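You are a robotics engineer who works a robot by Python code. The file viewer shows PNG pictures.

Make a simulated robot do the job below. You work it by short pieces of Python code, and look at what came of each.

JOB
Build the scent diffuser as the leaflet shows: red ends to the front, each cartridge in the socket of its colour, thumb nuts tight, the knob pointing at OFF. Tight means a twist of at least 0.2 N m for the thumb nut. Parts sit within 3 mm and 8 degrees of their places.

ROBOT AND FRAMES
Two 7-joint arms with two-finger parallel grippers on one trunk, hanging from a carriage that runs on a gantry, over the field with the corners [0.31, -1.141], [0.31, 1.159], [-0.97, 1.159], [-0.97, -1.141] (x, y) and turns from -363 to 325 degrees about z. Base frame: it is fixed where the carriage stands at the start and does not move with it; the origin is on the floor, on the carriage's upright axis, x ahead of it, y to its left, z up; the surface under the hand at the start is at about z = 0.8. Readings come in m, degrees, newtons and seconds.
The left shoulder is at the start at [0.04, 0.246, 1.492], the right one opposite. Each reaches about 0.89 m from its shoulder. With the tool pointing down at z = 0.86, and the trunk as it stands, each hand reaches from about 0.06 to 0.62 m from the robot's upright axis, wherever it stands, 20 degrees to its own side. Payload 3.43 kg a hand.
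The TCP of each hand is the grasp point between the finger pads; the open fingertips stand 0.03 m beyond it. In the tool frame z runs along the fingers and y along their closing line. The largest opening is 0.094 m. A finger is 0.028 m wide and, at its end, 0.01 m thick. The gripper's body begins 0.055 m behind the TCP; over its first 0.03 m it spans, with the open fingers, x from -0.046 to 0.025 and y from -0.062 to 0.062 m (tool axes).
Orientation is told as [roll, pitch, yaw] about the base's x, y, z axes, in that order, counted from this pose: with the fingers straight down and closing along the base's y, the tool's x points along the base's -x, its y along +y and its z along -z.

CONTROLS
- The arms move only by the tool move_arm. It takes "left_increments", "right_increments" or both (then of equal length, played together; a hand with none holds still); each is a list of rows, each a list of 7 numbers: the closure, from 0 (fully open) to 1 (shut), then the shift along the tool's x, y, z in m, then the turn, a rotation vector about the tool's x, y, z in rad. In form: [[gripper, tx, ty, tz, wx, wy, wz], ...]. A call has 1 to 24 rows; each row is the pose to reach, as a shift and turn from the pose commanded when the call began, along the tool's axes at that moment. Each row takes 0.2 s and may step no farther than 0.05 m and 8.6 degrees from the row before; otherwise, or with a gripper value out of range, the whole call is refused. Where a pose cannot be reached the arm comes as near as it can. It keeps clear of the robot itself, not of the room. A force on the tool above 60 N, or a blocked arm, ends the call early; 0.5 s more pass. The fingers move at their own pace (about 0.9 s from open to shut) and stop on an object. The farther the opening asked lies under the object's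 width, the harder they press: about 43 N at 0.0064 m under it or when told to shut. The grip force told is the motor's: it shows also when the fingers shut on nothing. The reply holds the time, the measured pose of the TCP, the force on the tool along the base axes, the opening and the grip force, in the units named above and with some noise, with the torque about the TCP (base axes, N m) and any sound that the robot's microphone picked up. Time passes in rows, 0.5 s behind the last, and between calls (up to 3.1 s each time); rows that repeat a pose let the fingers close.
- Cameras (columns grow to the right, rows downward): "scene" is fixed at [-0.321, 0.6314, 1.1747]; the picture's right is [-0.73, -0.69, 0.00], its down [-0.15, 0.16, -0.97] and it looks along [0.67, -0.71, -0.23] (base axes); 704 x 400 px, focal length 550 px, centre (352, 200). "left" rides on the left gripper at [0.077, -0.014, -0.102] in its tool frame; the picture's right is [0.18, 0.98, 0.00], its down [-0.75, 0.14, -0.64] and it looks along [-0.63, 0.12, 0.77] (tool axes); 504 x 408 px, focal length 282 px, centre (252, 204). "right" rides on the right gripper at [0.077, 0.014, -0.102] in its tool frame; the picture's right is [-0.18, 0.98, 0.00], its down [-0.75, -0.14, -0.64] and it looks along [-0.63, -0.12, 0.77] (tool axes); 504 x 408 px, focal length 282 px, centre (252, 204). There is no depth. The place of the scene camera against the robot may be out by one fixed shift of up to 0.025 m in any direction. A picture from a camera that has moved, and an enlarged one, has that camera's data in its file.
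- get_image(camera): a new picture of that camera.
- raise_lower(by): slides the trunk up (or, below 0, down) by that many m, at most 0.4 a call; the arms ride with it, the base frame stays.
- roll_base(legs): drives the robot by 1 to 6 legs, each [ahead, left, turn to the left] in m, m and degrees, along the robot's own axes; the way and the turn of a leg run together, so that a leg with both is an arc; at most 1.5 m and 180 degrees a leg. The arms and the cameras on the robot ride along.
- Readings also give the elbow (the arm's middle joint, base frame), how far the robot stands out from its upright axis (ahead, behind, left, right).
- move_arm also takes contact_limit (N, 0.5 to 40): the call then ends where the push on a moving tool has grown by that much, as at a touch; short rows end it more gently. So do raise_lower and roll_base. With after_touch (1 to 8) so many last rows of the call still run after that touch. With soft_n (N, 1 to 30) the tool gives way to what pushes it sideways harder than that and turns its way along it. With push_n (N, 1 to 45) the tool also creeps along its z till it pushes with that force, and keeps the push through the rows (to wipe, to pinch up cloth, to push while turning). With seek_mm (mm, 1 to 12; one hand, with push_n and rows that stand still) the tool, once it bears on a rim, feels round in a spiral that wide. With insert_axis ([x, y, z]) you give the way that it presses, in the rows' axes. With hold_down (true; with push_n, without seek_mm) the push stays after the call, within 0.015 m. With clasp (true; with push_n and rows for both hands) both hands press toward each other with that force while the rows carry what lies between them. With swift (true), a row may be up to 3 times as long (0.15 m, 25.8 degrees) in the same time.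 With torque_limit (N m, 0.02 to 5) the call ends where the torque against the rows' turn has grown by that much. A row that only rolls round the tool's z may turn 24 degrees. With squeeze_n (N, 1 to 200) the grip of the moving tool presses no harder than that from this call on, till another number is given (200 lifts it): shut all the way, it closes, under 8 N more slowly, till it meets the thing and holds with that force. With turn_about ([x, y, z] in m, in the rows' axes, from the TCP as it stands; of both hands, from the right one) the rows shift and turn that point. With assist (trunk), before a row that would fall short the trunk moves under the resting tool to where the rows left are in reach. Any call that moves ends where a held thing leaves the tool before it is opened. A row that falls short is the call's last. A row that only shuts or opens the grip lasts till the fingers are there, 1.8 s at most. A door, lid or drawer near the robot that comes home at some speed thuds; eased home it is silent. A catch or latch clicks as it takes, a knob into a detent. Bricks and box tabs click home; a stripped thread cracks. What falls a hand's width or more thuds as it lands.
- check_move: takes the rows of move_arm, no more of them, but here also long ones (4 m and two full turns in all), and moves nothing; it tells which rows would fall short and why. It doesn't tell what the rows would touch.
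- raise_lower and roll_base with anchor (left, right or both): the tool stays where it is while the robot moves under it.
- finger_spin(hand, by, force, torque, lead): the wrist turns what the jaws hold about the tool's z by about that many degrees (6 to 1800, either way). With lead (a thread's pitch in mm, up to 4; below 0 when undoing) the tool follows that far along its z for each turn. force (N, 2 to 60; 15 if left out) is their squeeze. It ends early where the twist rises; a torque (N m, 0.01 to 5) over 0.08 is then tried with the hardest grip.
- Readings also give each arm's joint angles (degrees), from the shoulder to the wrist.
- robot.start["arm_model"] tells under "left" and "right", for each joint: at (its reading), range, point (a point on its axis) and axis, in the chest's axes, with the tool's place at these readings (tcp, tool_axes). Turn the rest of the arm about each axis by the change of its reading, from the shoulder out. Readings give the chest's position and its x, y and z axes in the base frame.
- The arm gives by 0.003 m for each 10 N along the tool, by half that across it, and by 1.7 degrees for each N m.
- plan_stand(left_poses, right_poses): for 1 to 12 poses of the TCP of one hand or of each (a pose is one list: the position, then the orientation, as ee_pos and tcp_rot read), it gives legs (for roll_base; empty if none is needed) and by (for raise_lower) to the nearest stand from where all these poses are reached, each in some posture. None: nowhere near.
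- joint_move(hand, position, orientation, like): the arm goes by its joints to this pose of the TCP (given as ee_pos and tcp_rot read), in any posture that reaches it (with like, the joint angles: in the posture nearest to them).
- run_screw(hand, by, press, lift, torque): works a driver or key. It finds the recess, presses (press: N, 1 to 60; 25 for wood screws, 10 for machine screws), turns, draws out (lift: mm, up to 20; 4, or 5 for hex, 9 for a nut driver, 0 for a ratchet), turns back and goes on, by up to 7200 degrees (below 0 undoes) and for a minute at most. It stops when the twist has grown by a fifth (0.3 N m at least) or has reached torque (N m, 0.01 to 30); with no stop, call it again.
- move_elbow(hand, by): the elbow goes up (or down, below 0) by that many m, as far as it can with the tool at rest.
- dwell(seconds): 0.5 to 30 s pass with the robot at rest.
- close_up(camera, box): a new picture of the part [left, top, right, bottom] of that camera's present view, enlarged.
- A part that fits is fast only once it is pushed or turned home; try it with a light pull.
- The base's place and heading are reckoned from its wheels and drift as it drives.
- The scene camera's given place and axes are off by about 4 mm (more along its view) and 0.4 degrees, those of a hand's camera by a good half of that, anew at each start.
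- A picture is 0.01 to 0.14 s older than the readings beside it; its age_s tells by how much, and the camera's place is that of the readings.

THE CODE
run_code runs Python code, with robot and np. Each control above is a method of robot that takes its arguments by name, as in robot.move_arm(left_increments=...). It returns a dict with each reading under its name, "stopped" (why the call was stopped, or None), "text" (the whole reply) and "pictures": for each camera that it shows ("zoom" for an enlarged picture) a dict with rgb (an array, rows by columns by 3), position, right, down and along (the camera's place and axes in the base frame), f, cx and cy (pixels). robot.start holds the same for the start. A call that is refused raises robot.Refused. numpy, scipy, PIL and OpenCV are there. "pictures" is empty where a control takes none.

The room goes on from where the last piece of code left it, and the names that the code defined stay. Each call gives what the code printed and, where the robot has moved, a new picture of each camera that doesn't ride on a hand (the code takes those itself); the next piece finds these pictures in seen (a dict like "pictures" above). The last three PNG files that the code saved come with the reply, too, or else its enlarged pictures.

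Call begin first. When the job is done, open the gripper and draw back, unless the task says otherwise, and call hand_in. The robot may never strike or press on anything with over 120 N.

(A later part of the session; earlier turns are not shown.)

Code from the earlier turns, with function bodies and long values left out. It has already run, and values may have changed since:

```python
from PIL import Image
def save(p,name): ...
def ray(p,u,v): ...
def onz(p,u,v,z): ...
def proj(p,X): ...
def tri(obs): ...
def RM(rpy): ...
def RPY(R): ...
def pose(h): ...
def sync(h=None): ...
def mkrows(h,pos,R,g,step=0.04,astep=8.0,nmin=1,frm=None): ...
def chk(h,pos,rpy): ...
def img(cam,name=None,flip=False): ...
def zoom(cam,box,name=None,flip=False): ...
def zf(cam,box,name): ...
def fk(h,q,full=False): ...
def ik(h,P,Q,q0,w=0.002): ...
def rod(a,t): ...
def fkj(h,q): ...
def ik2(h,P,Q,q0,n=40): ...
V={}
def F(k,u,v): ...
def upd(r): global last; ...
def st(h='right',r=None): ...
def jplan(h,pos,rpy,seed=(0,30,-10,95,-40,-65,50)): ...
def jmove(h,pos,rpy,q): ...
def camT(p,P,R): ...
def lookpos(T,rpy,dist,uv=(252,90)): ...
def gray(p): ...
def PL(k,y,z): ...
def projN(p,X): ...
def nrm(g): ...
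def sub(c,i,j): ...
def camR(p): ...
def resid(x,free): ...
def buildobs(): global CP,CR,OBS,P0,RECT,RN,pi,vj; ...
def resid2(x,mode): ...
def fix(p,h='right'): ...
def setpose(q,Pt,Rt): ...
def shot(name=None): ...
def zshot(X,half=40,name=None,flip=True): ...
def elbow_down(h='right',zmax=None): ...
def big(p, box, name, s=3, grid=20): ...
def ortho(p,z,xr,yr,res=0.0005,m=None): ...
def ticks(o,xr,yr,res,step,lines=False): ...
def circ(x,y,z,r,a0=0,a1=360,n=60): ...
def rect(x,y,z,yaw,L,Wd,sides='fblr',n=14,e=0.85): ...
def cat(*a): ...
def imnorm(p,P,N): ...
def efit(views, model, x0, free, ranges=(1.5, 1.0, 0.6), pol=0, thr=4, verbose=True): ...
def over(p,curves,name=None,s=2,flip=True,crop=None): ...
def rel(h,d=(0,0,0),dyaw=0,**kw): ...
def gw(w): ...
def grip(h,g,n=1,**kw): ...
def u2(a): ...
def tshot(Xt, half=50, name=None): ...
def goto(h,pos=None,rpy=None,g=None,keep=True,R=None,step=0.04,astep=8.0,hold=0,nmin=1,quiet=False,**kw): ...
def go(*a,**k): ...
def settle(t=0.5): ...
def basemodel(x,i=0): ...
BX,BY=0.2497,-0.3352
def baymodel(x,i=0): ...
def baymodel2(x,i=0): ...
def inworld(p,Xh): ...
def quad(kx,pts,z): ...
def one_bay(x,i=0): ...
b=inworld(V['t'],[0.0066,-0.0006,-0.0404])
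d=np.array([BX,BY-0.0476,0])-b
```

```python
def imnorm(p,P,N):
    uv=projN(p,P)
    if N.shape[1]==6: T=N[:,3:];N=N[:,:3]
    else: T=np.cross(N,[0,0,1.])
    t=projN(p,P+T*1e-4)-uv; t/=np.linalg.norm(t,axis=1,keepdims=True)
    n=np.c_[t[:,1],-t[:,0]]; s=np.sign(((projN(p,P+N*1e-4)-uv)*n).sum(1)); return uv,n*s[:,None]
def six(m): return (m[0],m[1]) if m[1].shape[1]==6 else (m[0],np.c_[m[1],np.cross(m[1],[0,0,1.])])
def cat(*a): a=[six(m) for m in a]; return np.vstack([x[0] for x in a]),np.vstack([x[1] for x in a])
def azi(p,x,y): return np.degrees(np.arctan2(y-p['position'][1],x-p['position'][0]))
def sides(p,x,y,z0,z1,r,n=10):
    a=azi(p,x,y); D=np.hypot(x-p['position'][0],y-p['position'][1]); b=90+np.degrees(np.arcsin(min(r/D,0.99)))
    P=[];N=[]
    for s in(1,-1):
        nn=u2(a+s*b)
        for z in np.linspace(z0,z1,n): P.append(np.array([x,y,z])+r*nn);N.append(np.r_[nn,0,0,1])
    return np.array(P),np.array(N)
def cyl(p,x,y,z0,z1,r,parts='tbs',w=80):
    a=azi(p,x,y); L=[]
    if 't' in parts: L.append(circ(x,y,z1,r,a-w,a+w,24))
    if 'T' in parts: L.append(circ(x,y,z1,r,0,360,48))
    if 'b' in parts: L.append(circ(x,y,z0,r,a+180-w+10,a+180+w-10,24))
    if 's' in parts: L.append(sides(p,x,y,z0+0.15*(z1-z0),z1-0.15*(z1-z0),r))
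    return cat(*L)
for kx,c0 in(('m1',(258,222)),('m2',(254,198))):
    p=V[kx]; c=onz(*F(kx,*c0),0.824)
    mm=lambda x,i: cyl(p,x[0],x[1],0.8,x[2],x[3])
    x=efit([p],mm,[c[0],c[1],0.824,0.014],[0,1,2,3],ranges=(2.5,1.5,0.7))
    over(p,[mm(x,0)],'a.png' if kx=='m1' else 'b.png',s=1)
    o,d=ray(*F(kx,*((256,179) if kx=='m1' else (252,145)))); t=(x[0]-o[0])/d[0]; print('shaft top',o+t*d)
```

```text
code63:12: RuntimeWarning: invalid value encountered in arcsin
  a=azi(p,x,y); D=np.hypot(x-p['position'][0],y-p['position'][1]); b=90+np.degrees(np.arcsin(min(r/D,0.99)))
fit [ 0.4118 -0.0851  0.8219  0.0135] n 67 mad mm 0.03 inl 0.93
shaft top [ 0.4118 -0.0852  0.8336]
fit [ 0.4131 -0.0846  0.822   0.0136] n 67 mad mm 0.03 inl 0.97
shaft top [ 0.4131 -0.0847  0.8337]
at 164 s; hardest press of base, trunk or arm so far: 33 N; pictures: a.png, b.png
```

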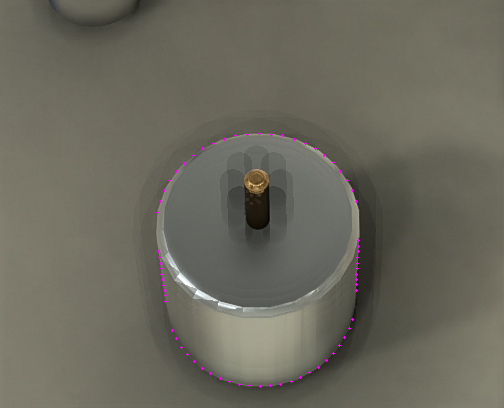

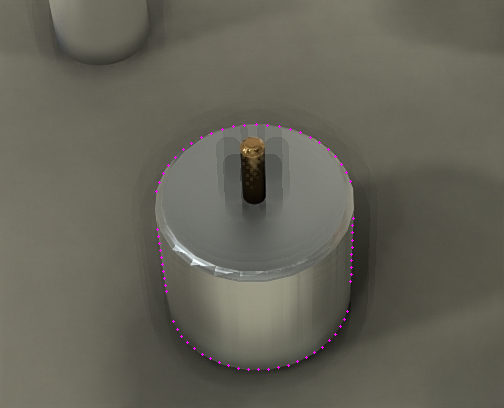

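```python
sync('right')
go([0.4078,-0.0848,0.872],[0,0,0],g=gw(0.045),step=0.02,quiet=True)
go([0.4078,-0.0848,0.841],[0,0,0],step=0.01,contact_limit=6)
grip('right',1.0,squeeze_n=20); zg=pose('right')[0][2]
rel('right',[0,0,0.02],step=0.01)
_,V['h']=tshot([0.004,0,-0.028],55)
p=V['h']; hb=0.8-zg
mm=lambda x,i: cat(circ(x[0],x[1],x[2],x[3],115,230,30))
mm2=lambda x,i: cat(circ(x[0],x[1],x[2],x[3],115,230,30),circ(x[0],x[1],x[2]+0.022,x[3],-45,15,20))
x=efit([p],mm2,[0.0047,0,hb,0.0135],[0,1],ranges=(2.5,1.5,0.7)); HM=x[:3].copy()
over(p,[mm2(x,0)],'a.png',s=1);
```

```text
r t 167.1 pos [0.4074, -0.0831, 0.8395] rot [0.1, -0.1, 0.3] F [-0.7, 0.3, -0.3] T [-0.01, 0.0, -0.04] w 0.0451 gf 0.0 q [51, -3, -103, 47, -55, -21, 138] cz 1.4837
r t 168.7 pos [0.4077, -0.0833, 0.8394] rot [0.2, -0.1, 0.3] F [0.5, 0.0, 0.5] T [-0.01, 0.0, -0.01] w 0.0258 gf 16.6 q [51, -3, -103, 47, -55, -21, 137] cz 1.4837
r t 169.5 pos [0.4074, -0.0837, 0.8603] rot [0.1, -0.1, 0.3] F [-0.1, 0.2, -0.5] T [-0.01, 0.01, 0.01] w 0.0258 gf 16.4 q [52, -1, -101, 53, -58, -24, 140] cz 1.4837
fit [ 0.0052 -0.0003 -0.0394  0.0135] n 50 mad mm 0.10 inl 1.00
at 169 s; hardest press of base, trunk or arm so far: 33 N; pictures: scene, a.png
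```

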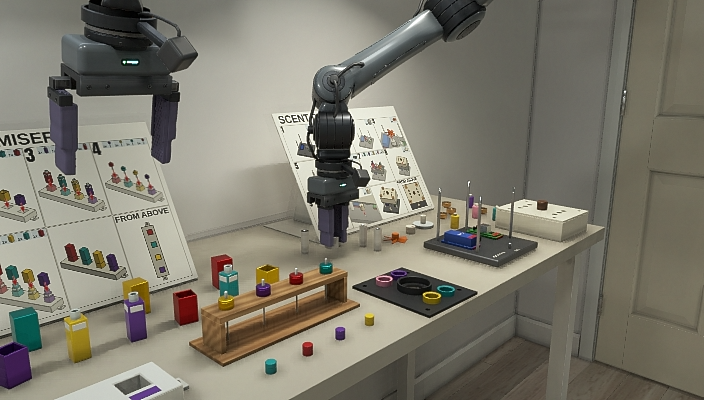

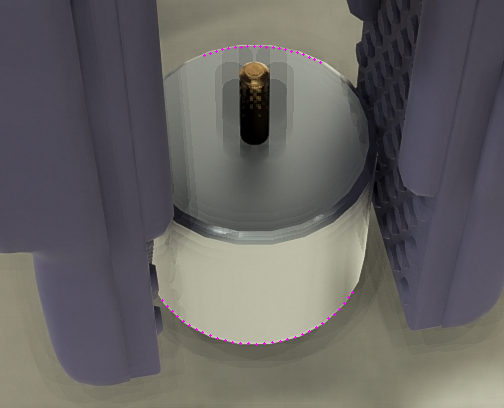

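```python
p=V['z1']; mm=lambda x,i: cyl(p,x[0],x[1],0.816,x[2],x[3],'tb')
x=efit([p],mm,[BX-0.001,BY,0.824,0.0178],[0,1,2,3],ranges=(2,1,0.6))
rel('right',[0,0,0.125],step=0.03,quiet=True)
go([BX-HM[0],BY-HM[1],0.985],[0,0,0],quiet=True)
go([BX-HM[0],BY-HM[1],0.93],[0,0,0],step=0.02); settle(); sync('right')
go([BX-HM[0],BY-HM[1],0.882],[0,0,0],step=0.01,contact_limit=5); settle(); st()
V['t']=p=zshot([BX-0.005,BY,0.824],45)
mm=lambda x,i: cat(circ(x[0],x[1],0.816,x[3],115,230,30),circ(x[0],x[1],x[2],x[3],65,90,8),circ(x[0],x[1],x[2],x[3],255,280,8))
over(p,[mm([BX,BY,0.824,0.0178],0)],'a.png');
```

```text
fit [ 0.249  -0.3354  0.8249  0.0174] n 48 mad mm 0.02 inl 1.00
r t 174.2 pos [0.244, -0.3353, 0.9277] rot [0.1, -0.1, 0.3] F [0.3, 0.9, -0.8] T [-0.02, -0.01, 0.01] w 0.0258 gf 16.5 q [48, 53, -102, 114, -53, -40, 140] cz 1.4837
r t 177.0 pos [0.2448, -0.3356, 0.8808] rot [0.1, 0.1, -0.3] F [-0.5, -0.3, -0.3] T [0.04, 0.0, -0.03] w 0.0258 gf 16.4 q [44, 50, -103, 106, -45, -40, 133] cz 1.4837
r t 177.5 pos [0.2447, -0.3355, 0.8809] rot [0.1, 0.1, -0.3] F [0.5, 0.0, -1.4] T [-0.03, 0.0, 0.03] w 0.0258 gf 17.0 q [44, 50, -103, 106, -45, -40, 133] cz 1.4837
at 178 s; hardest press of base, trunk or arm so far: 33 N; pictures: scene, a.png
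```

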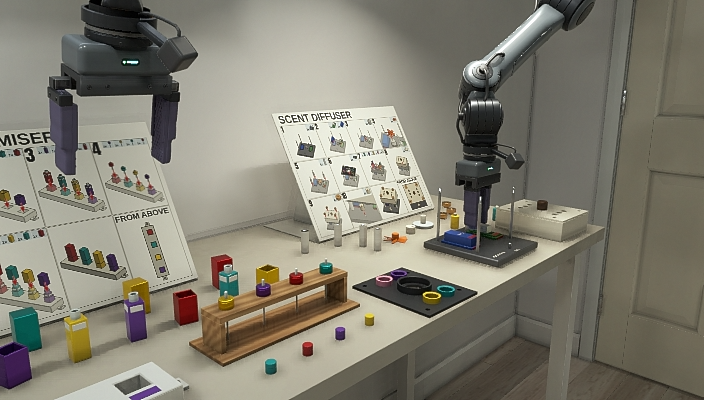

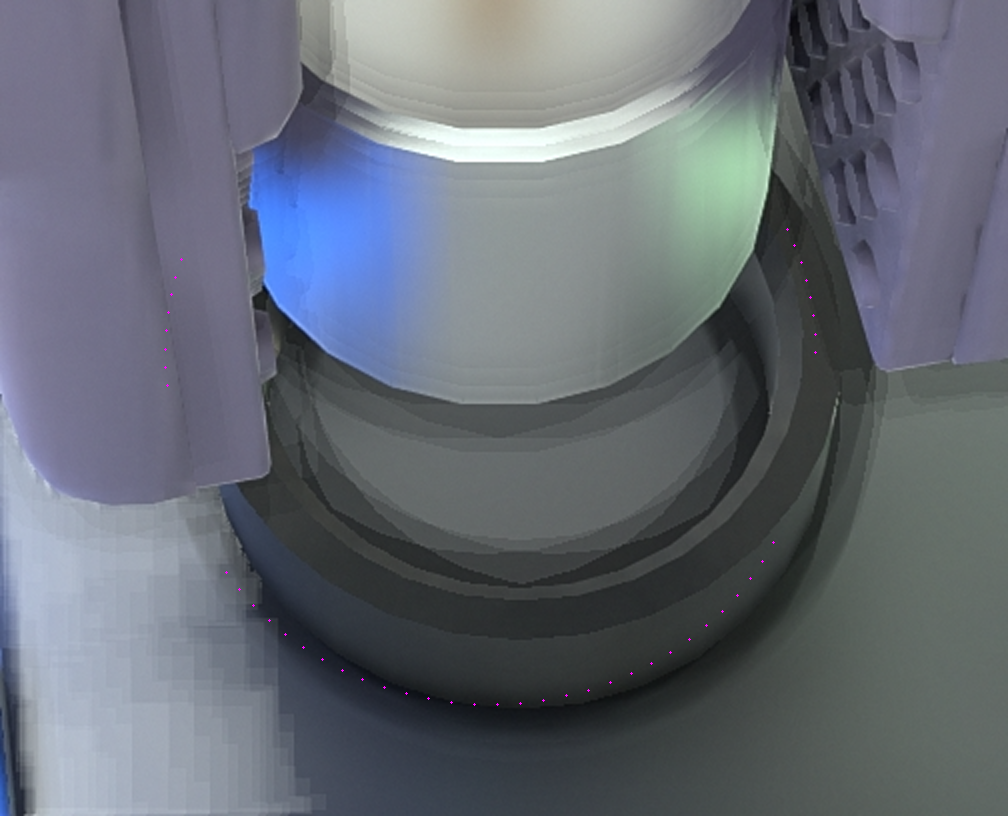

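```python
mm=lambda x,i: cat(circ(x[0],x[1],0.816,x[3],110,235,40),circ(x[0],x[1],x[2],x[3],140,275,40))
x=efit([p],mm,[BX,BY-0.0014,0.8249,0.0175],[0,1],ranges=(1.0,0.6),thr=2)
over(p,[mm(x,0)],'b.png');
b=inworld(p,HM); d=np.array([x[0],x[1],0])-b; print(b,d)
rel('right',[d[0],d[1],-0.008],step=0.005)
r=rel('right',[0,0,-0.024],step=0.0015,contact_limit=8)
V['t']=zshot([BX-0.005,BY,0.824],55,'a.png')
```

```text
fit [ 0.249  -0.3367  0.8249  0.0175] n 76 mad mm 0.03 inl 0.91
[ 0.25   -0.3358  0.8413] [-0.001  -0.0009 -0.8413]
r t 178.3 pos [0.2445, -0.335, 0.8742] rot [0.1, 0.1, -0.3] F [0.1, 0.2, 0.4] T [-0.02, -0.01, -0.05] w 0.0258 gf 16.0 q [43, 50, -103, 105, -44, -39, 132] cz 1.4837
   >> stopped in row 16 (right hand): the force on the tool changed by as much as was asked; the commanded pose now lies on the row's line, as far along as the tool got
  !! stopped/off: e=0.0067 ea=0.3
r t 181.9 pos [0.2436, -0.3352, 0.8567] rot [0.1, 0.1, -0.3] F [0.4, -0.2, 0.3] T [0.01, 0.03, 0.0] w 0.0258 gf 16.7 q [42, 48, -104, 101, -41, -38, 130] cz 1.485
at 182 s; hardest press of base, trunk or arm so far: 33 N; pictures: scene, b.png, a.png
```

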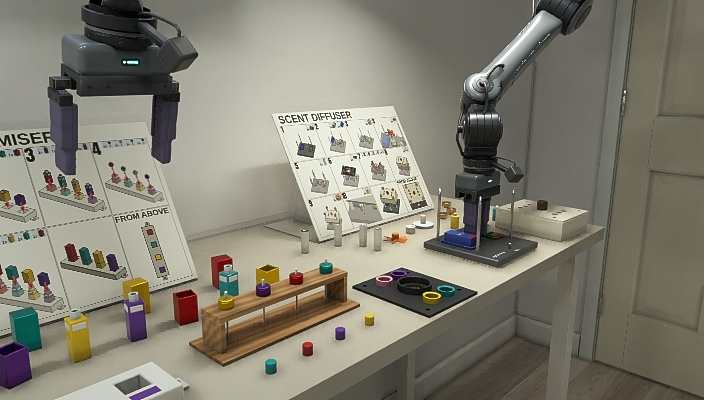

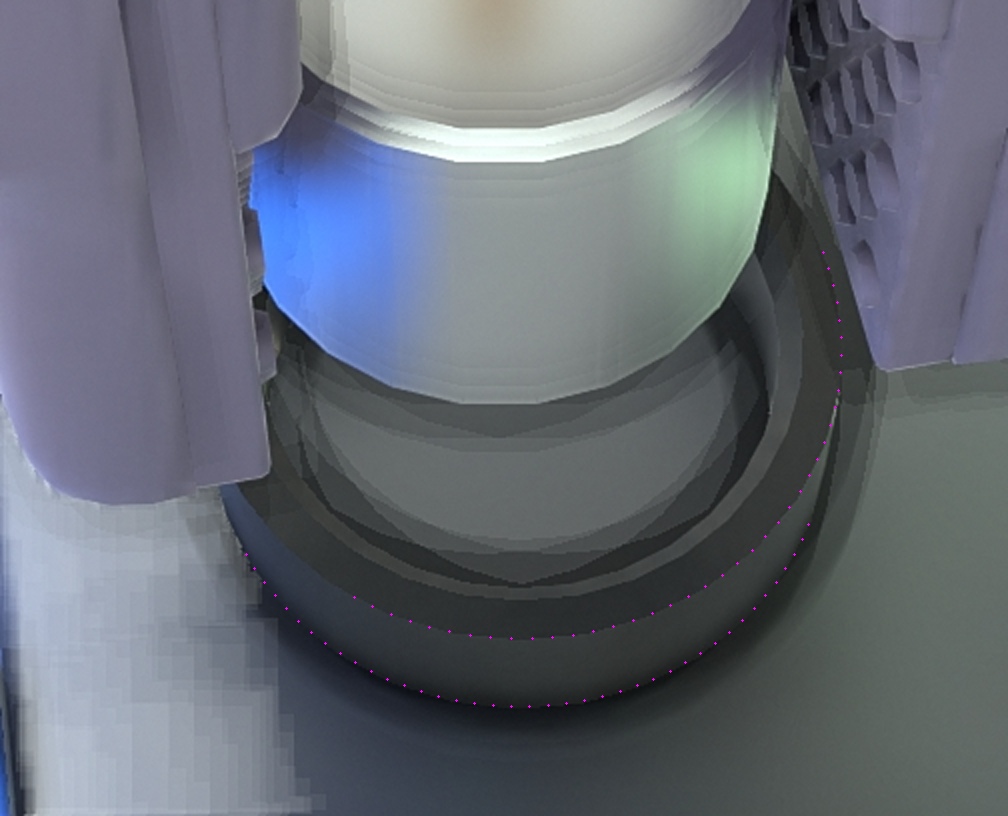

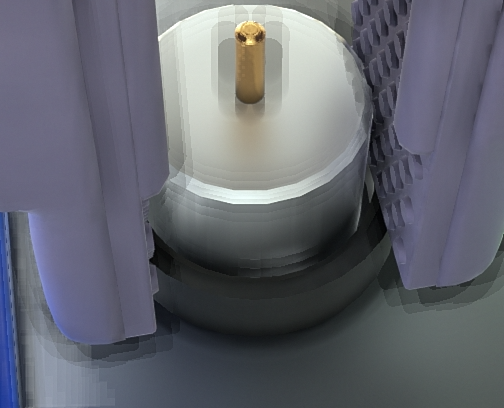

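```python
r=rel('right',[0,0,-0.007],step=0.001,contact_limit=14)
rel('right',[0,0,0.0003],quiet=True)
grip('right',gw(0.035))
rel('right',[0,0,0.03],step=0.01)
V['mo']=zshot([BX,BY,0.835],55,'a.png')
zoom('scene',[435,210,505,250],'b.png');
```

```text
>> stopped in row 6 (right hand): the force on the tool changed by as much as was asked; the commanded pose now lies on the row's line, as far along as the tool got
  !! stopped/off: e=0.0069 ea=0.1
r t 183.7 pos [0.2435, -0.3352, 0.8566] rot [0.0, 0.0, -0.3] F [1.4, -0.9, -0.7] T [-0.03, -0.03, -0.03] w 0.0258 gf 16.5 q [42, 48, -104, 101, -41, -39, 130] cz 1.485
r t 184.9 pos [0.244, -0.3342, 0.8554] rot [0.0, 0.0, -0.3] F [0.3, -0.5, -0.1] T [0.0, -0.01, 0.01] w 0.0346 gf 0.0 q [42, 48, -104, 101, -41, -39, 130] cz 1.4851
r t 185.9 pos [0.2436, -0.3352, 0.8856] rot [0.0, 0.0, -0.4] F [0.0, 0.2, -0.1] T [-0.04, 0.01, 0.0] w 0.0346 gf 0.2 q [43, 50, -102, 107, -46, -40, 133] cz 1.4851
at 186 s; hardest press of base, trunk or arm so far: 33 N; pictures: scene, a.png, b.png
```

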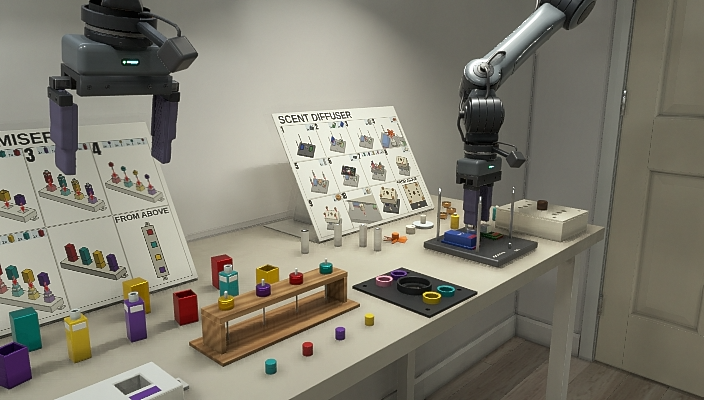

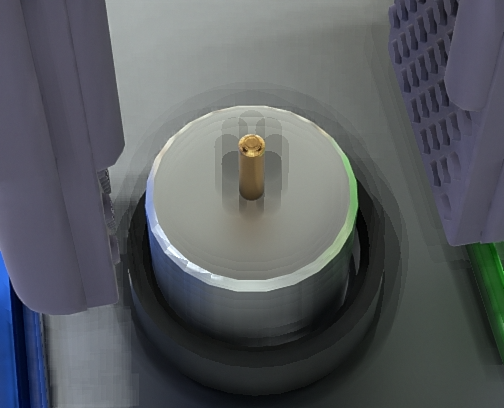

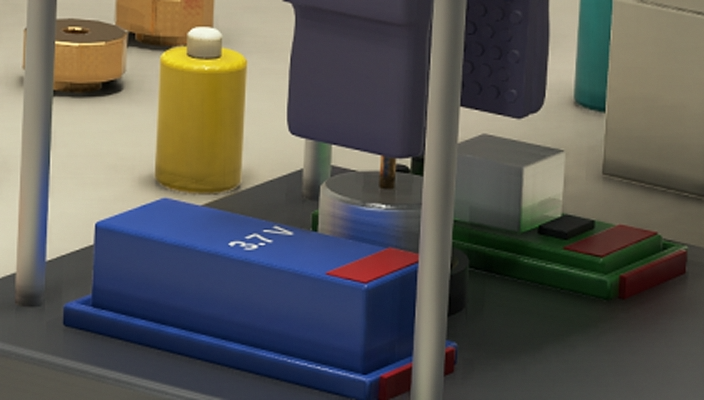

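```python
p=V['mo']; mm=lambda x,i: circ(x[0],x[1],x[2],x[3],-90,75,40)
x=efit([p],mm,[BX,BY,0.838,0.0135],[0,1],ranges=(2,1,0.6)); 
o,d=ray(*F('mo',252,143)); t=(x[0]-o[0])/d[0]; print('shaft top',o+t*d)
rel('right',[0,0,0.09],step=0.03,quiet=True)
go([0.37,-0.26,0.975],[0,0,0],g=gw(0.07),quiet=True)
go([0.385,-0.26,0.92],[0,0,0]); settle(); sync('right')
V['f1']=zshot([0.393,-0.258,0.81],52,'a.png')
go([0.365,-0.26,0.875],[0,-15,0],step=0.02); settle()
V['f2']=zshot([0.393,-0.258,0.81],55,'b.png')
zoom('scene',[380,222,420,250],'c.png');
```

```text
fit [ 0.2499 -0.3352  0.838   0.0135] n 40 mad mm 0.03 inl 1.00
shaft top [ 0.2499 -0.3354  0.8497]
r t 188.9 pos [0.3858, -0.2588, 0.9197] rot [0.0, 0.0, 0.2] F [0.2, -0.8, 0.2] T [0.0, 0.0, 0.0] w 0.0699 gf 0.1 q [54, 33, -96, 89, -63, -29, 141] cz 1.4838
r t 190.5 pos [0.3635, -0.2615, 0.8731] rot [0.0, -14.8, -0.3] F [-0.3, -0.2, 0.5] T [-0.03, 0.02, 0.02] w 0.0699 gf 0.2 q [48, 36, -103, 94, -37, -46, 130] cz 1.4838
at 191 s; hardest press of base, trunk or arm so far: 33 N; pictures: scene, a.png, b.png, c.png
```

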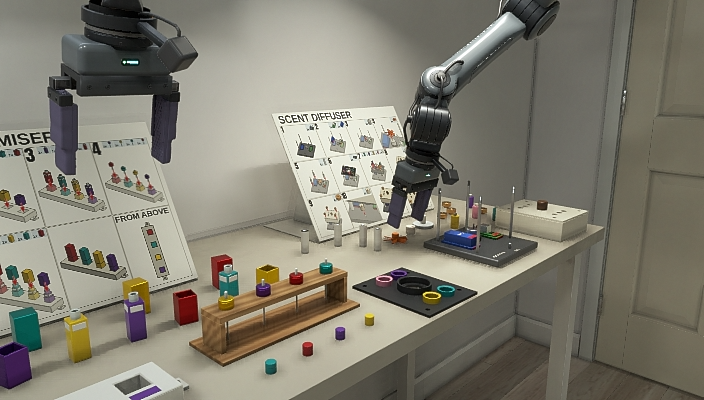

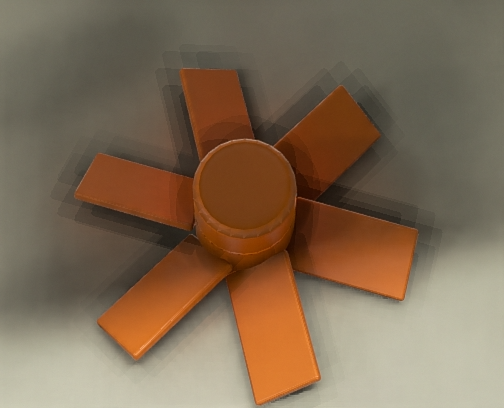

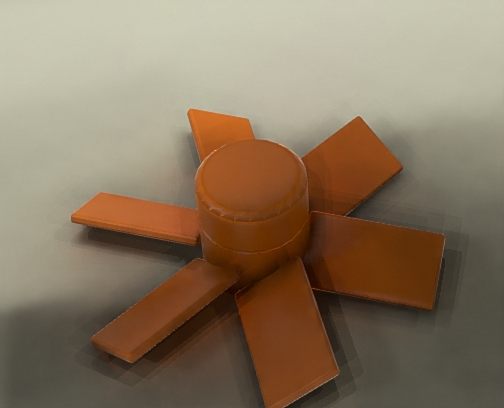

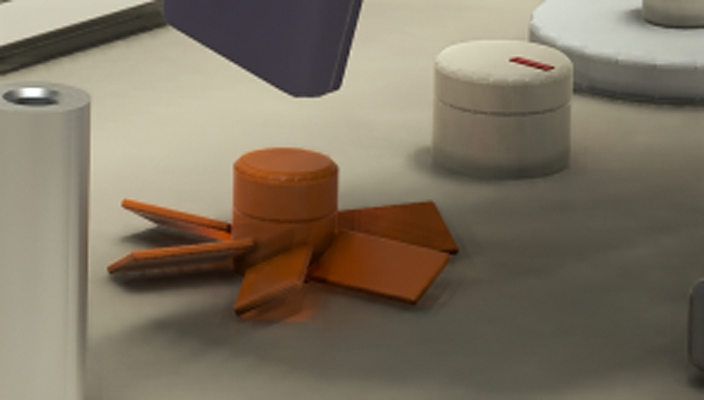

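```python
X,e=tri([F('f1',245,185),F('f2',251,176)]); print(X,e)
vs=[V['f1'],V['f2']]
mm=lambda x,i: cyl(vs[i],x[0],x[1],x[2]-0.008,x[2],x[3],'ts')
x=efit(vs,mm,[X[0],X[1],X[2]-0.0005,0.0075],[0,1,2,3],ranges=(1.5,1,0.6)); FX=x.copy()
for a,b in(((180,69),(188,110)),((237,70),(249,120)),((344,86),(360,116)),((382,133),(402,169)),((418,229),(445,234)),((404,300),(433,310)),((97,322),(91,340)),((134,360),(131,362))):
    print(tri([F('f1',*a),F('f2',*b)])[0])
Image.fromarray(np.hstack([over(vs[i],[mm(x,i)],s=1) for i in(0,1)])).save('a.png')
```

```text
[ 0.3926 -0.2573  0.8165] [array([-0.6,  0.1]), array([ 0.7, -0.1])]
fit [ 0.3926 -0.2572  0.8158  0.008 ] n 86 mad mm 0.07 inl 0.99
[ 0.4194 -0.2506  0.806 ]
[ 0.42   -0.2604  0.8011]
[ 0.4109 -0.2773  0.8068]
[ 0.4044 -0.2827  0.8002]
[ 0.3848 -0.2837  0.8065]
[ 0.376  -0.2795  0.8017]
[ 0.381  -0.232   0.8019]
[ 0.3731 -0.2373  0.806 ]
at 191 s; hardest press of base, trunk or arm so far: 33 N; pictures: a.png
```

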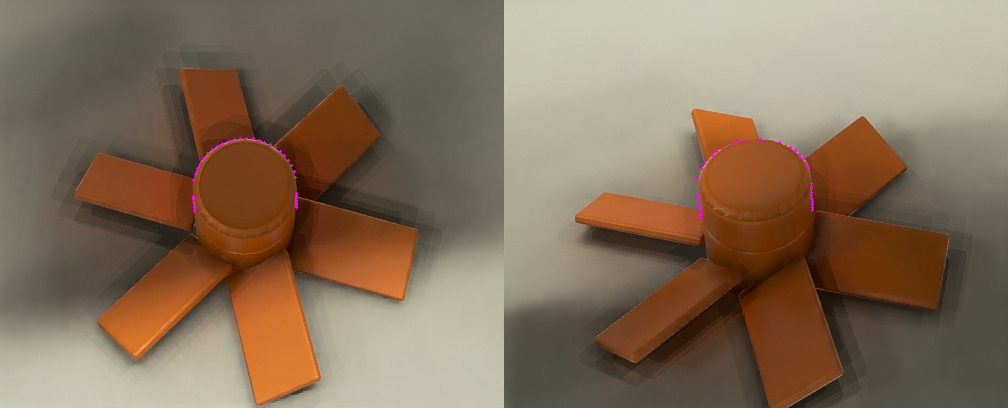

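```python
go([0.3926,-0.2572,0.865],[0,0,0],g=gw(0.030),step=0.02,quiet=True); settle(); st(); sync('right')
go([0.3926,-0.2572,0.8385],[0,0,0],step=0.005,contact_limit=3)
V['t']=zshot([0.3926,-0.2572,0.81],60,'b.png')
grip('right',1.0,squeeze_n=20); zg=pose('right')[0][2]
rel('right',[0,0,0.02],step=0.01)
_,V['h']=tshot([0.0,0,-0.03],60,'a.png')
```

```text
r t 192.9 pos [0.3928, -0.2574, 0.8638] rot [0.1, -0.1, -0.4] F [0.4, -0.1, -0.3] T [0.01, 0.01, 0.01] w 0.0375 gf 0.0 q [50, 28, -97, 77, -55, -28, 133] cz 1.4855
r t 194.6 pos [0.3924, -0.2584, 0.8396] rot [0.1, 0.2, 0.1] F [-0.5, 0.2, 0.7] T [-0.02, 0.01, 0.01] w 0.0298 gf 0.0 q [48, 26, -98, 72, -51, -26, 129] cz 1.4855
r t 196.0 pos [0.3923, -0.2585, 0.8395] rot [0.1, 0.2, 0.2] F [0.1, 0.5, 0.2] T [0.04, 0.03, -0.02] w 0.0147 gf 16.7 q [48, 26, -98, 72, -51, -26, 129] cz 1.4855
r t 196.9 pos [0.3927, -0.2575, 0.8594] rot [0.1, 0.2, 0.2] F [-0.4, -1.0, -0.6] T [0.0, 0.0, 0.03] w 0.0147 gf 16.8 q [50, 28, -97, 76, -54, -28, 131] cz 1.4855
at 197 s; hardest press of base, trunk or arm so far: 33 N; pictures: scene, b.png, a.png
```

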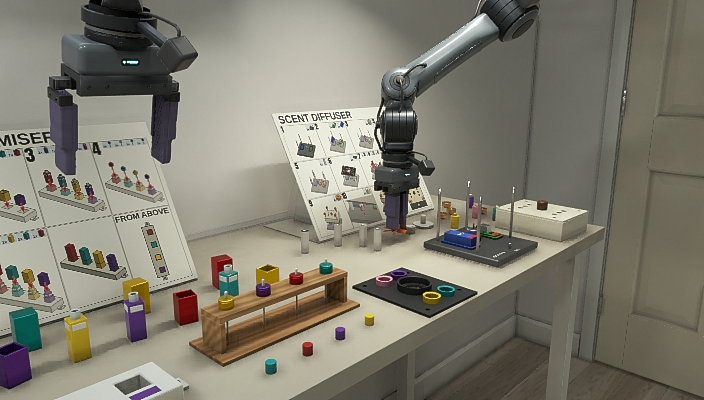

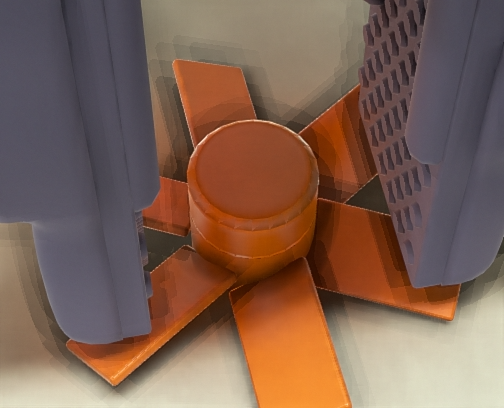

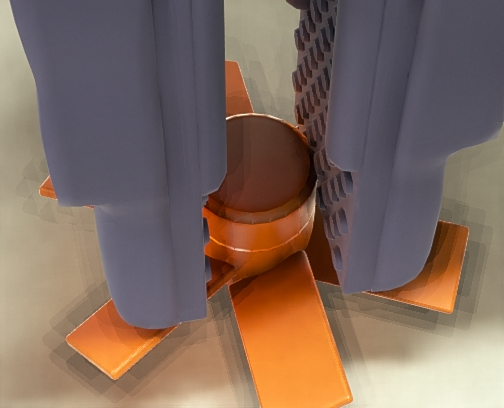

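```python
p=V['h']; ht=0.8158-zg
mm=lambda x,i: cat(circ(x[0],x[1],ht,0.008,-60,15,24),circ(x[0],x[1],x[2],0.008,130,240,24),(lambda s:(s[0][10:],s[1][10:]))(sides(p,x[0],x[1],ht-0.006,ht-0.001,0.008)))
x=efit([p],mm,[0.0,-0.0002,0.8095-zg],[0,1,2],ranges=(1,0.6),thr=2); HF=np.array([x[0],x[1],0.8-zg])
a=over(p,[mm(x,0)],s=1)
p=V['mo']; ringm=lambda x,i: cat(circ(x[0],x[1],0.816,x[3],115,225,40),circ(x[0],x[1],x[2],x[3],100,255,40))
x=efit([p],ringm,[BX,BY,0.8249,0.0175],[0,1],ranges=(1.0,0.6),thr=2); print('motor-ring',np.array([0.2499,-0.3352])-x[:2])
Image.fromarray(np.hstack([a,over(p,[ringm(x,0)],s=1)])).save('b.png')
rel('right',[0,0,0.125],step=0.03,quiet=True)
go([BX-HF[0],BY-HF[1],0.985],[0,0,0],quiet=True)
go([BX-HF[0],BY-HF[1],0.94],[0,0,0],step=0.02); settle(); sync('right')
go([BX-HF[0],BY-HF[1],0.897],[0,0,0],step=0.01,contact_limit=4); settle(); st()
V['t']=p=zshot([BX-0.005,BY,0.835],45)
over(p,[ringm([BX,BY,0.8249,0.0175],0),circ(BX,BY,0.838,0.0135)],'a.png');
zoom('scene',[455,205,505,245],'c.png');
```

```text
fit [ 0.0011 -0.0003 -0.0301] n 57 mad mm 0.02 inl 0.95
fit [ 0.2494 -0.3357  0.8249  0.0175] n 70 mad mm 0.04 inl 0.89
motor-ring [0.0005 0.0005]
r t 200.7 pos [0.2509, -0.3382, 0.9415] rot [-0.2, 0.2, 0.2] F [0.0, 0.0, -0.3] T [-0.03, 0.01, 0.02] w 0.0147 gf 16.6 q [46, 54, -97, 115, -58, -40, 141] cz 1.4859
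r t 203.4 pos [0.247, -0.3342, 0.8962] rot [0.1, 0.0, 0.2] F [0.2, 0.7, -0.7] T [0.01, 0.04, 0.02] w 0.0147 gf 17.0 q [43, 51, -100, 108, -48, -40, 134] cz 1.4853
r t 203.9 pos [0.2469, -0.3342, 0.8961] rot [0.2, 0.0, 0.2] F [-0.1, -0.4, 1.1] T [0.02, 0.01, 0.02] w 0.0147 gf 16.8 q [43, 51, -100, 108, -48, -40, 134] cz 1.4853
at 204 s; hardest press of base, trunk or arm so far: 33 N; pictures: scene, b.png, a.png, c.png
```

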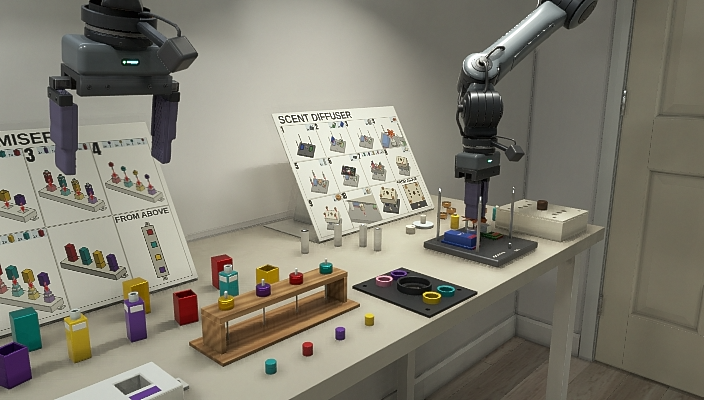

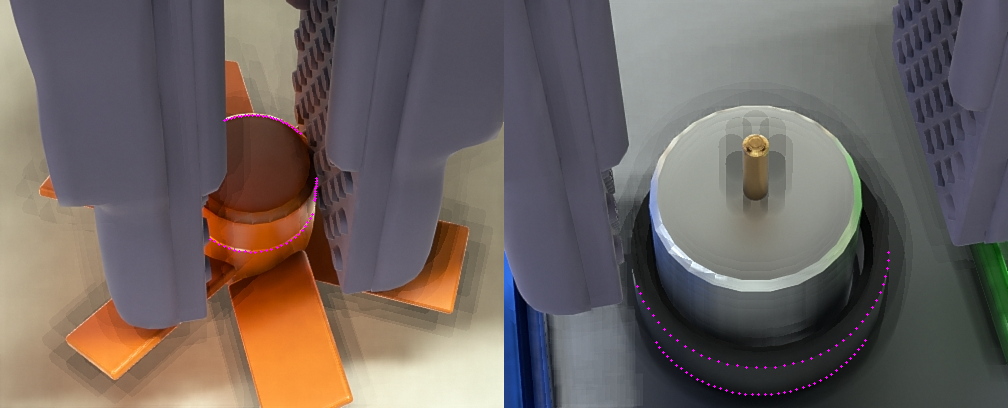

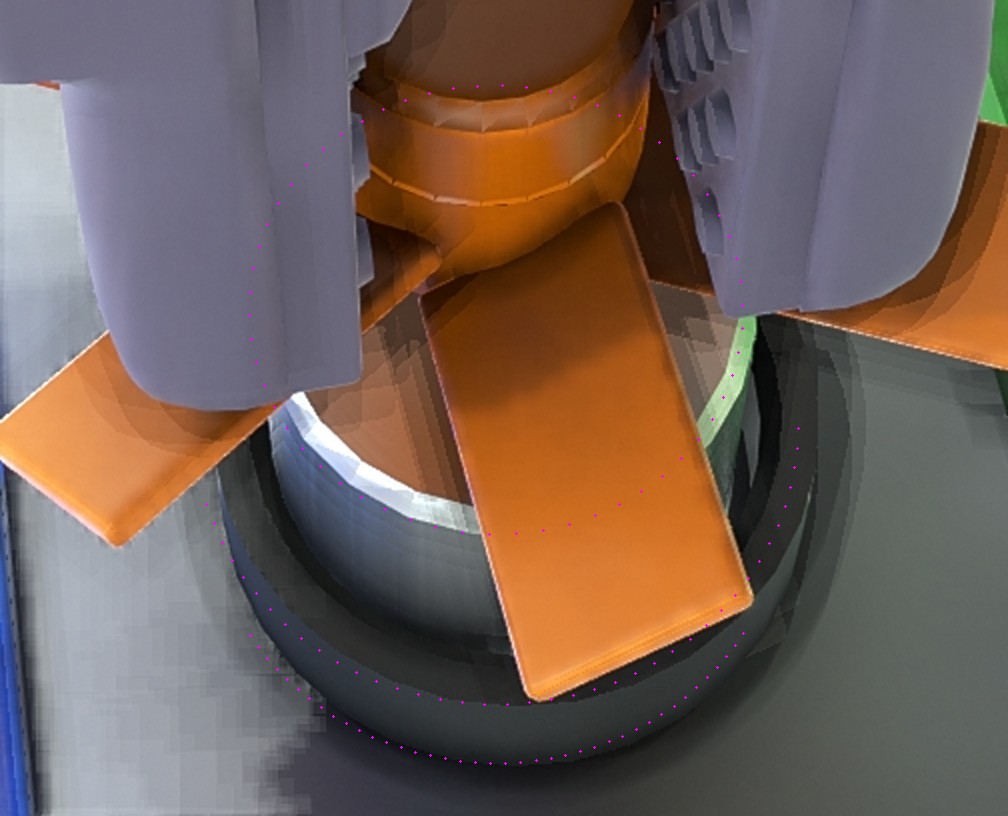

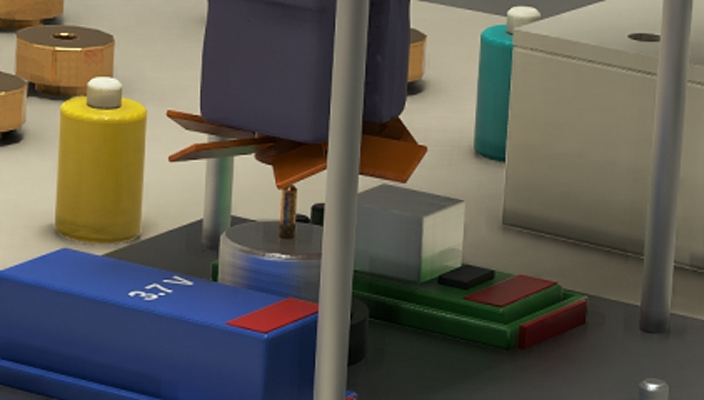

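```python
ringm2=lambda x,i: cat(circ(x[0],x[1],0.816,0.0175,115,225,40),circ(x[0],x[1],0.8249,0.0175,110,180,30),circ(x[0],x[1],0.8249,0.0175,230,255,10))
def measure_fan():
    p=zshot([BX-0.005,BY,0.835],45)
    x=efit([p],ringm2,[BX,BY-0.0005],[0,1],ranges=(1.5,1.0,0.6),thr=2)
    b=inworld(p,HF); d=np.array([x[0]+0.0004,x[1]+0.0005,0.8497])-b; print('offset mm',d*1e3,RPY(p['tool'][1]))
    return p,x,d
p,x,d=measure_fan()
rel('right',[d[0],d[1],-0.003]); settle()
p,x,d=measure_fan()
if np.hypot(*d[:2])>0.0003:
    rel('right',[d[0],d[1],-0.001]); settle(); p,x,d=measure_fan()
over(p,[ringm2(x,0)],'a.png',s=1)
zoom('scene',[455,205,505,245],'c.png');
```

```text
fit [ 0.2494 -0.3363] n 79 mad mm 0.05 inl 0.86
offset mm [ 1.9275 -1.7851 -7.0814] [ 0.1775 -0.097   0.2153]
r t 204.5 pos [0.2484, -0.3352, 0.8927] rot [0.2, 0.0, 0.3] F [-0.3, -0.9, 0.5] T [0.0, -0.02, 0.03] w 0.0147 gf 16.6 q [43, 51, -100, 108, -48, -40, 133] cz 1.4853
fit [ 0.2489 -0.3357] n 79 mad mm 0.04 inl 0.91
offset mm [ 0.2152 -0.2142 -3.0001] [ 0.1811 -0.0748  0.2233]
r t 205.4 pos [0.2478, -0.3362, 0.8911] rot [0.2, 0.0, 0.2] F [0.4, -0.2, -0.4] T [0.02, 0.04, 0.0] w 0.0147 gf 16.5 q [43, 51, -100, 107, -48, -40, 133] cz 1.4852
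fit [ 0.2492 -0.3367] n 80 mad mm 0.04 inl 0.91
offset mm [ 0.322  -0.2728 -1.9295] [ 0.2193 -0.067   0.2153]
at 206 s; hardest press of base, trunk or arm so far: 33 N; pictures: scene, a.png, c.png
```

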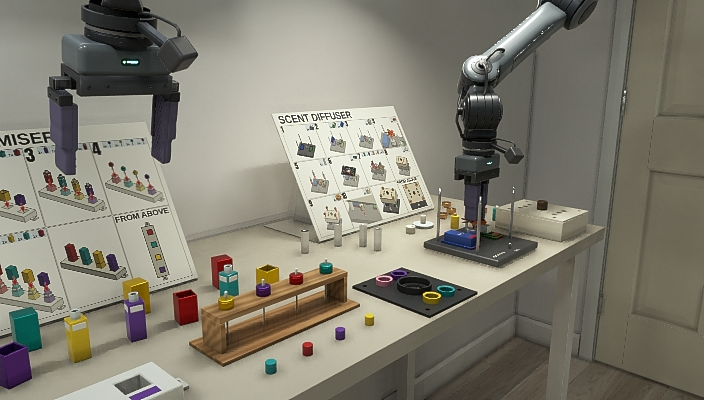

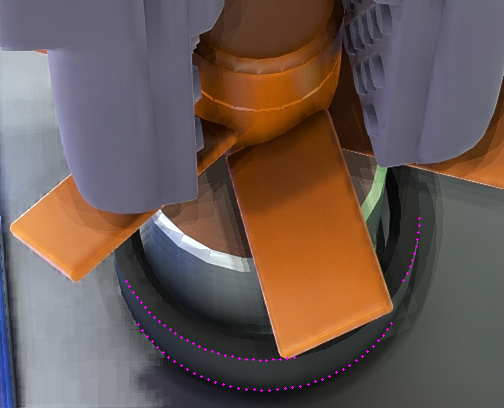

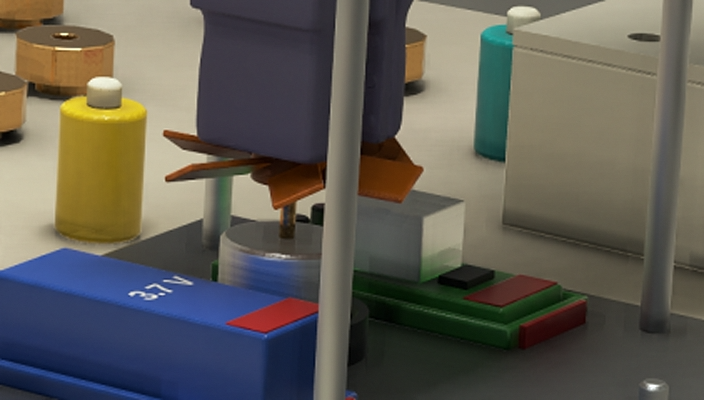

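```python
r=rel('right',[0.0003,-0.0003,-0.001],quiet=True)
r=rel('right',[0,0,-0.014],step=0.001,contact_limit=4)
print('bottom z',pose('right')[0][2]+HF[2])
p,x,d=measure_fan(); over(p,[ringm2(x,0)],'a.png',s=1)
zoom('scene',[455,205,505,245],'c.png');
```

```text
>> stopped in row 5 (right hand): the force on the tool changed by as much as was asked; the commanded pose now lies on the row's line, as far along as the tool got
  !! stopped/off: e=0.0095 ea=0.2
r t 207.8 pos [0.2486, -0.336, 0.8871] rot [0.1, 0.0, 0.2] F [-0.2, -0.4, 0.6] T [0.0, 0.0, 0.01] w 0.0147 gf 16.5 q [42, 51, -100, 107, -47, -40, 132] cz 1.4852
bottom z 0.8476
fit [ 0.2489 -0.3366] n 80 mad mm 0.04 inl 0.90
offset mm [-0.6018 -0.2673  1.8924] [ 0.1534 -0.0845  0.2597]
at 208 s; hardest press of base, trunk or arm so far: 33 N; pictures: scene, a.png, c.png
```

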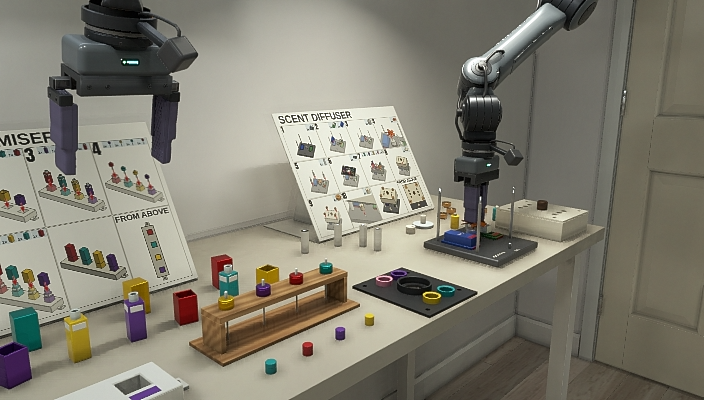

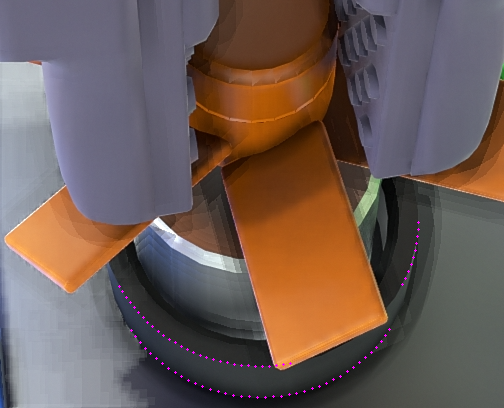

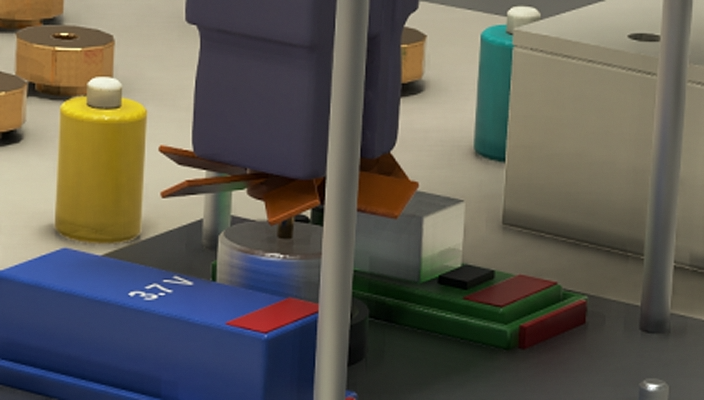

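```python
r=rel('right',[0,0,-0.014],step=0.001,contact_limit=12)
print('bottom z',pose('right')[0][2]+HF[2])
p,x,d=measure_fan(); over(p,[ringm2(x,0)],'a.png',s=1)
zoom('scene',[455,205,505,245],'c.png');
```

```text
>> heard: snap / stopped in row 13 (right hand): the force on the tool changed by as much as was asked; the commanded pose now lies on the row's line, as far along as the tool got
  !! stopped/off: e=0.0072 ea=0.1
r t 211.1 pos [0.249, -0.3358, 0.8803] rot [0.1, 0.0, 0.3] F [-0.3, -0.3, 1.6] T [0.01, 0.0, 0.0] w 0.0146 gf 20.6 q [42, 50, -100, 105, -46, -40, 131] cz 1.4851
bottom z 0.8408
fit [ 0.2484 -0.3367] n 73 mad mm 0.06 inl 0.81
offset mm [-0.7826 -0.2056  8.9291] [ 0.1328 -0.0537  0.3019]
at 211 s; hardest press of base, trunk or arm so far: 33 N; pictures: scene, a.png, c.png
```

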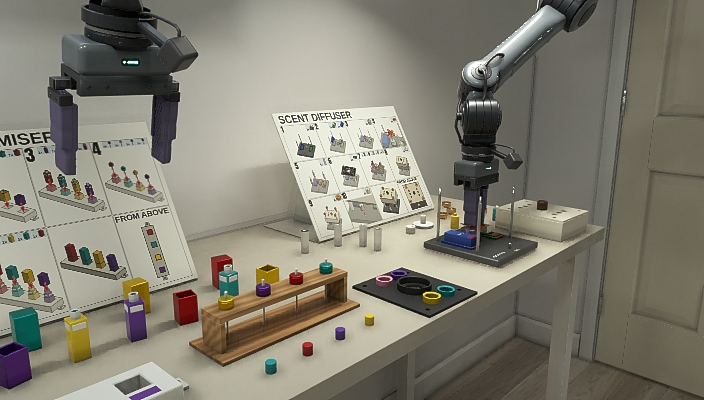

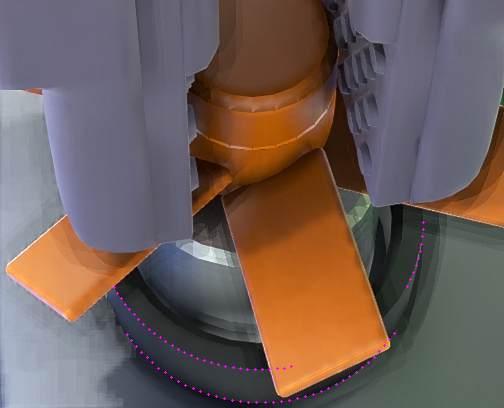

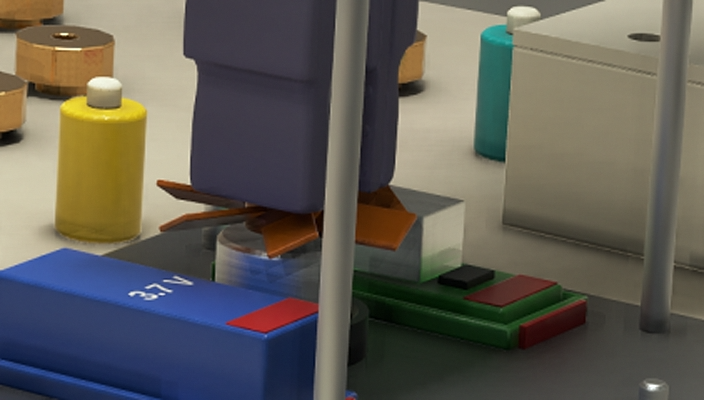

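```python
grip('right',gw(0.028))
rel('right',[0,0,0.025],step=0.01,quiet=True)
V['t']=zshot([BX,BY,0.845],70,'c.png')
rel('right',[0,0,0.07],step=0.03,quiet=True)
go([0.34,-0.2,0.975],[0,0,0],g=gw(0.06),quiet=True)
go([0.385,-0.184,0.95],[0,0,0]); settle(); sync('right')
V['p1']=zshot([0.39,-0.184,0.835],65,'a.png')
go([0.352,-0.184,0.91],[0,0,0],step=0.02); settle()
V['p2']=zshot([0.39,-0.184,0.835],75,'b.png')
```

```text
r t 212.3 pos [0.2501, -0.3365, 0.879] rot [0.1, 0.0, 0.3] F [-0.1, -0.1, -0.7] T [0.0, 0.01, -0.02] w 0.0285 gf 0.1 q [42, 50, -100, 105, -46, -40, 131] cz 1.4852
r t 216.8 pos [0.3845, -0.1846, 0.9498] rot [0.0, 0.0, -0.1] F [-0.1, -0.5, -0.1] T [0.0, -0.04, -0.02] w 0.0596 gf 0.0 q [55, 23, -91, 88, -72, -32, 150] cz 1.4853
r t 218.3 pos [0.3512, -0.1828, 0.9098] rot [0.0, -0.1, -0.1] F [-0.1, 0.0, 0.5] T [0.02, 0.02, 0.04] w 0.0596 gf 0.2 q [51, 23, -95, 88, -66, -35, 149] cz 1.4853
at 219 s; hardest press of base, trunk or arm so far: 33 N; pictures: scene, c.png, a.png, b.png
```

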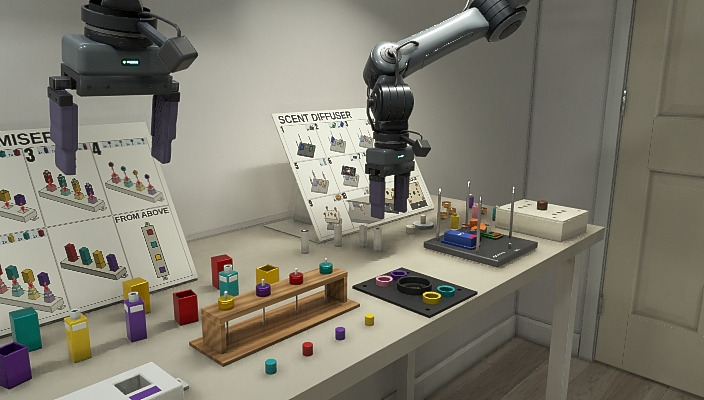

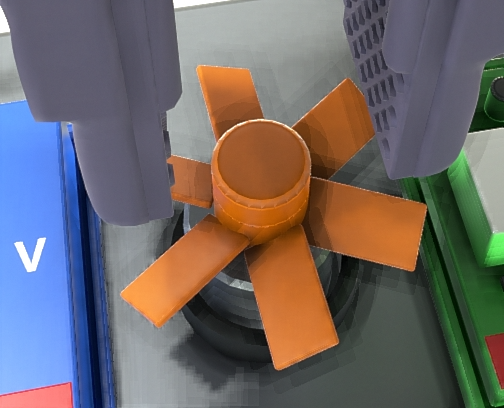

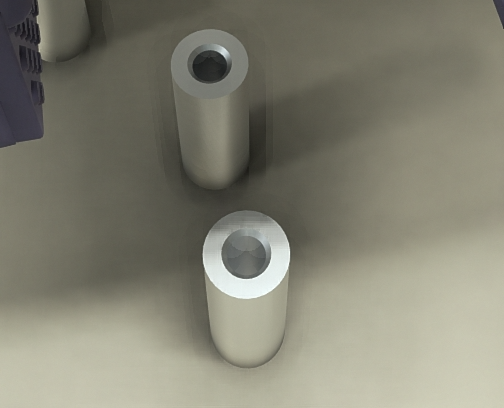

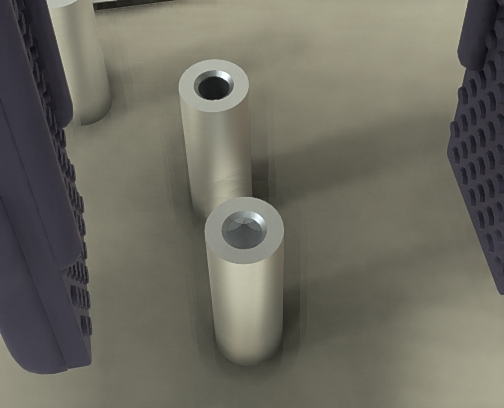

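```python
vs=[V['p1'],V['p2']]
SP=[]
for a,b in(((246,254),(244,230)),((210,63),(214,85))):
    X,e=tri([F('p1',*a),F('p2',*b)])
    mm=lambda x,i: cat(circ(x[0],x[1],x[2],x[3]),circ(x[0],x[1],x[2],x[4],n=30))
    x=efit(vs,mm,[X[0],X[1],X[2],0.008,0.0045],[0,1,2,3,4],ranges=(1,0.6),thr=2); SP.append(x)
p=V['p1']; x=SP[0]
mm=lambda x,i: cat(circ(x[0],x[1],x[2],x[3]),cyl(p,x[0],x[1],0.8,x[2],x[3],'b'))
x=efit([p],mm,x,[0,1,2,3],ranges=(1.5,1,0.6),thr=2)
```

```text
fit [ 0.3773 -0.18    0.8449  0.0081  0.0046] n 178 mad mm 0.06 inl 0.96
fit [ 0.4172 -0.1794  0.8449  0.0081  0.0046] n 177 mad mm 0.06 inl 0.99
fit [ 0.377  -0.18    0.846   0.008   0.0046] n 83 mad mm 0.02 inl 0.95
at 219 s; hardest press of base, trunk or arm so far: 33 N; pictures: none, as the robot has not moved
```

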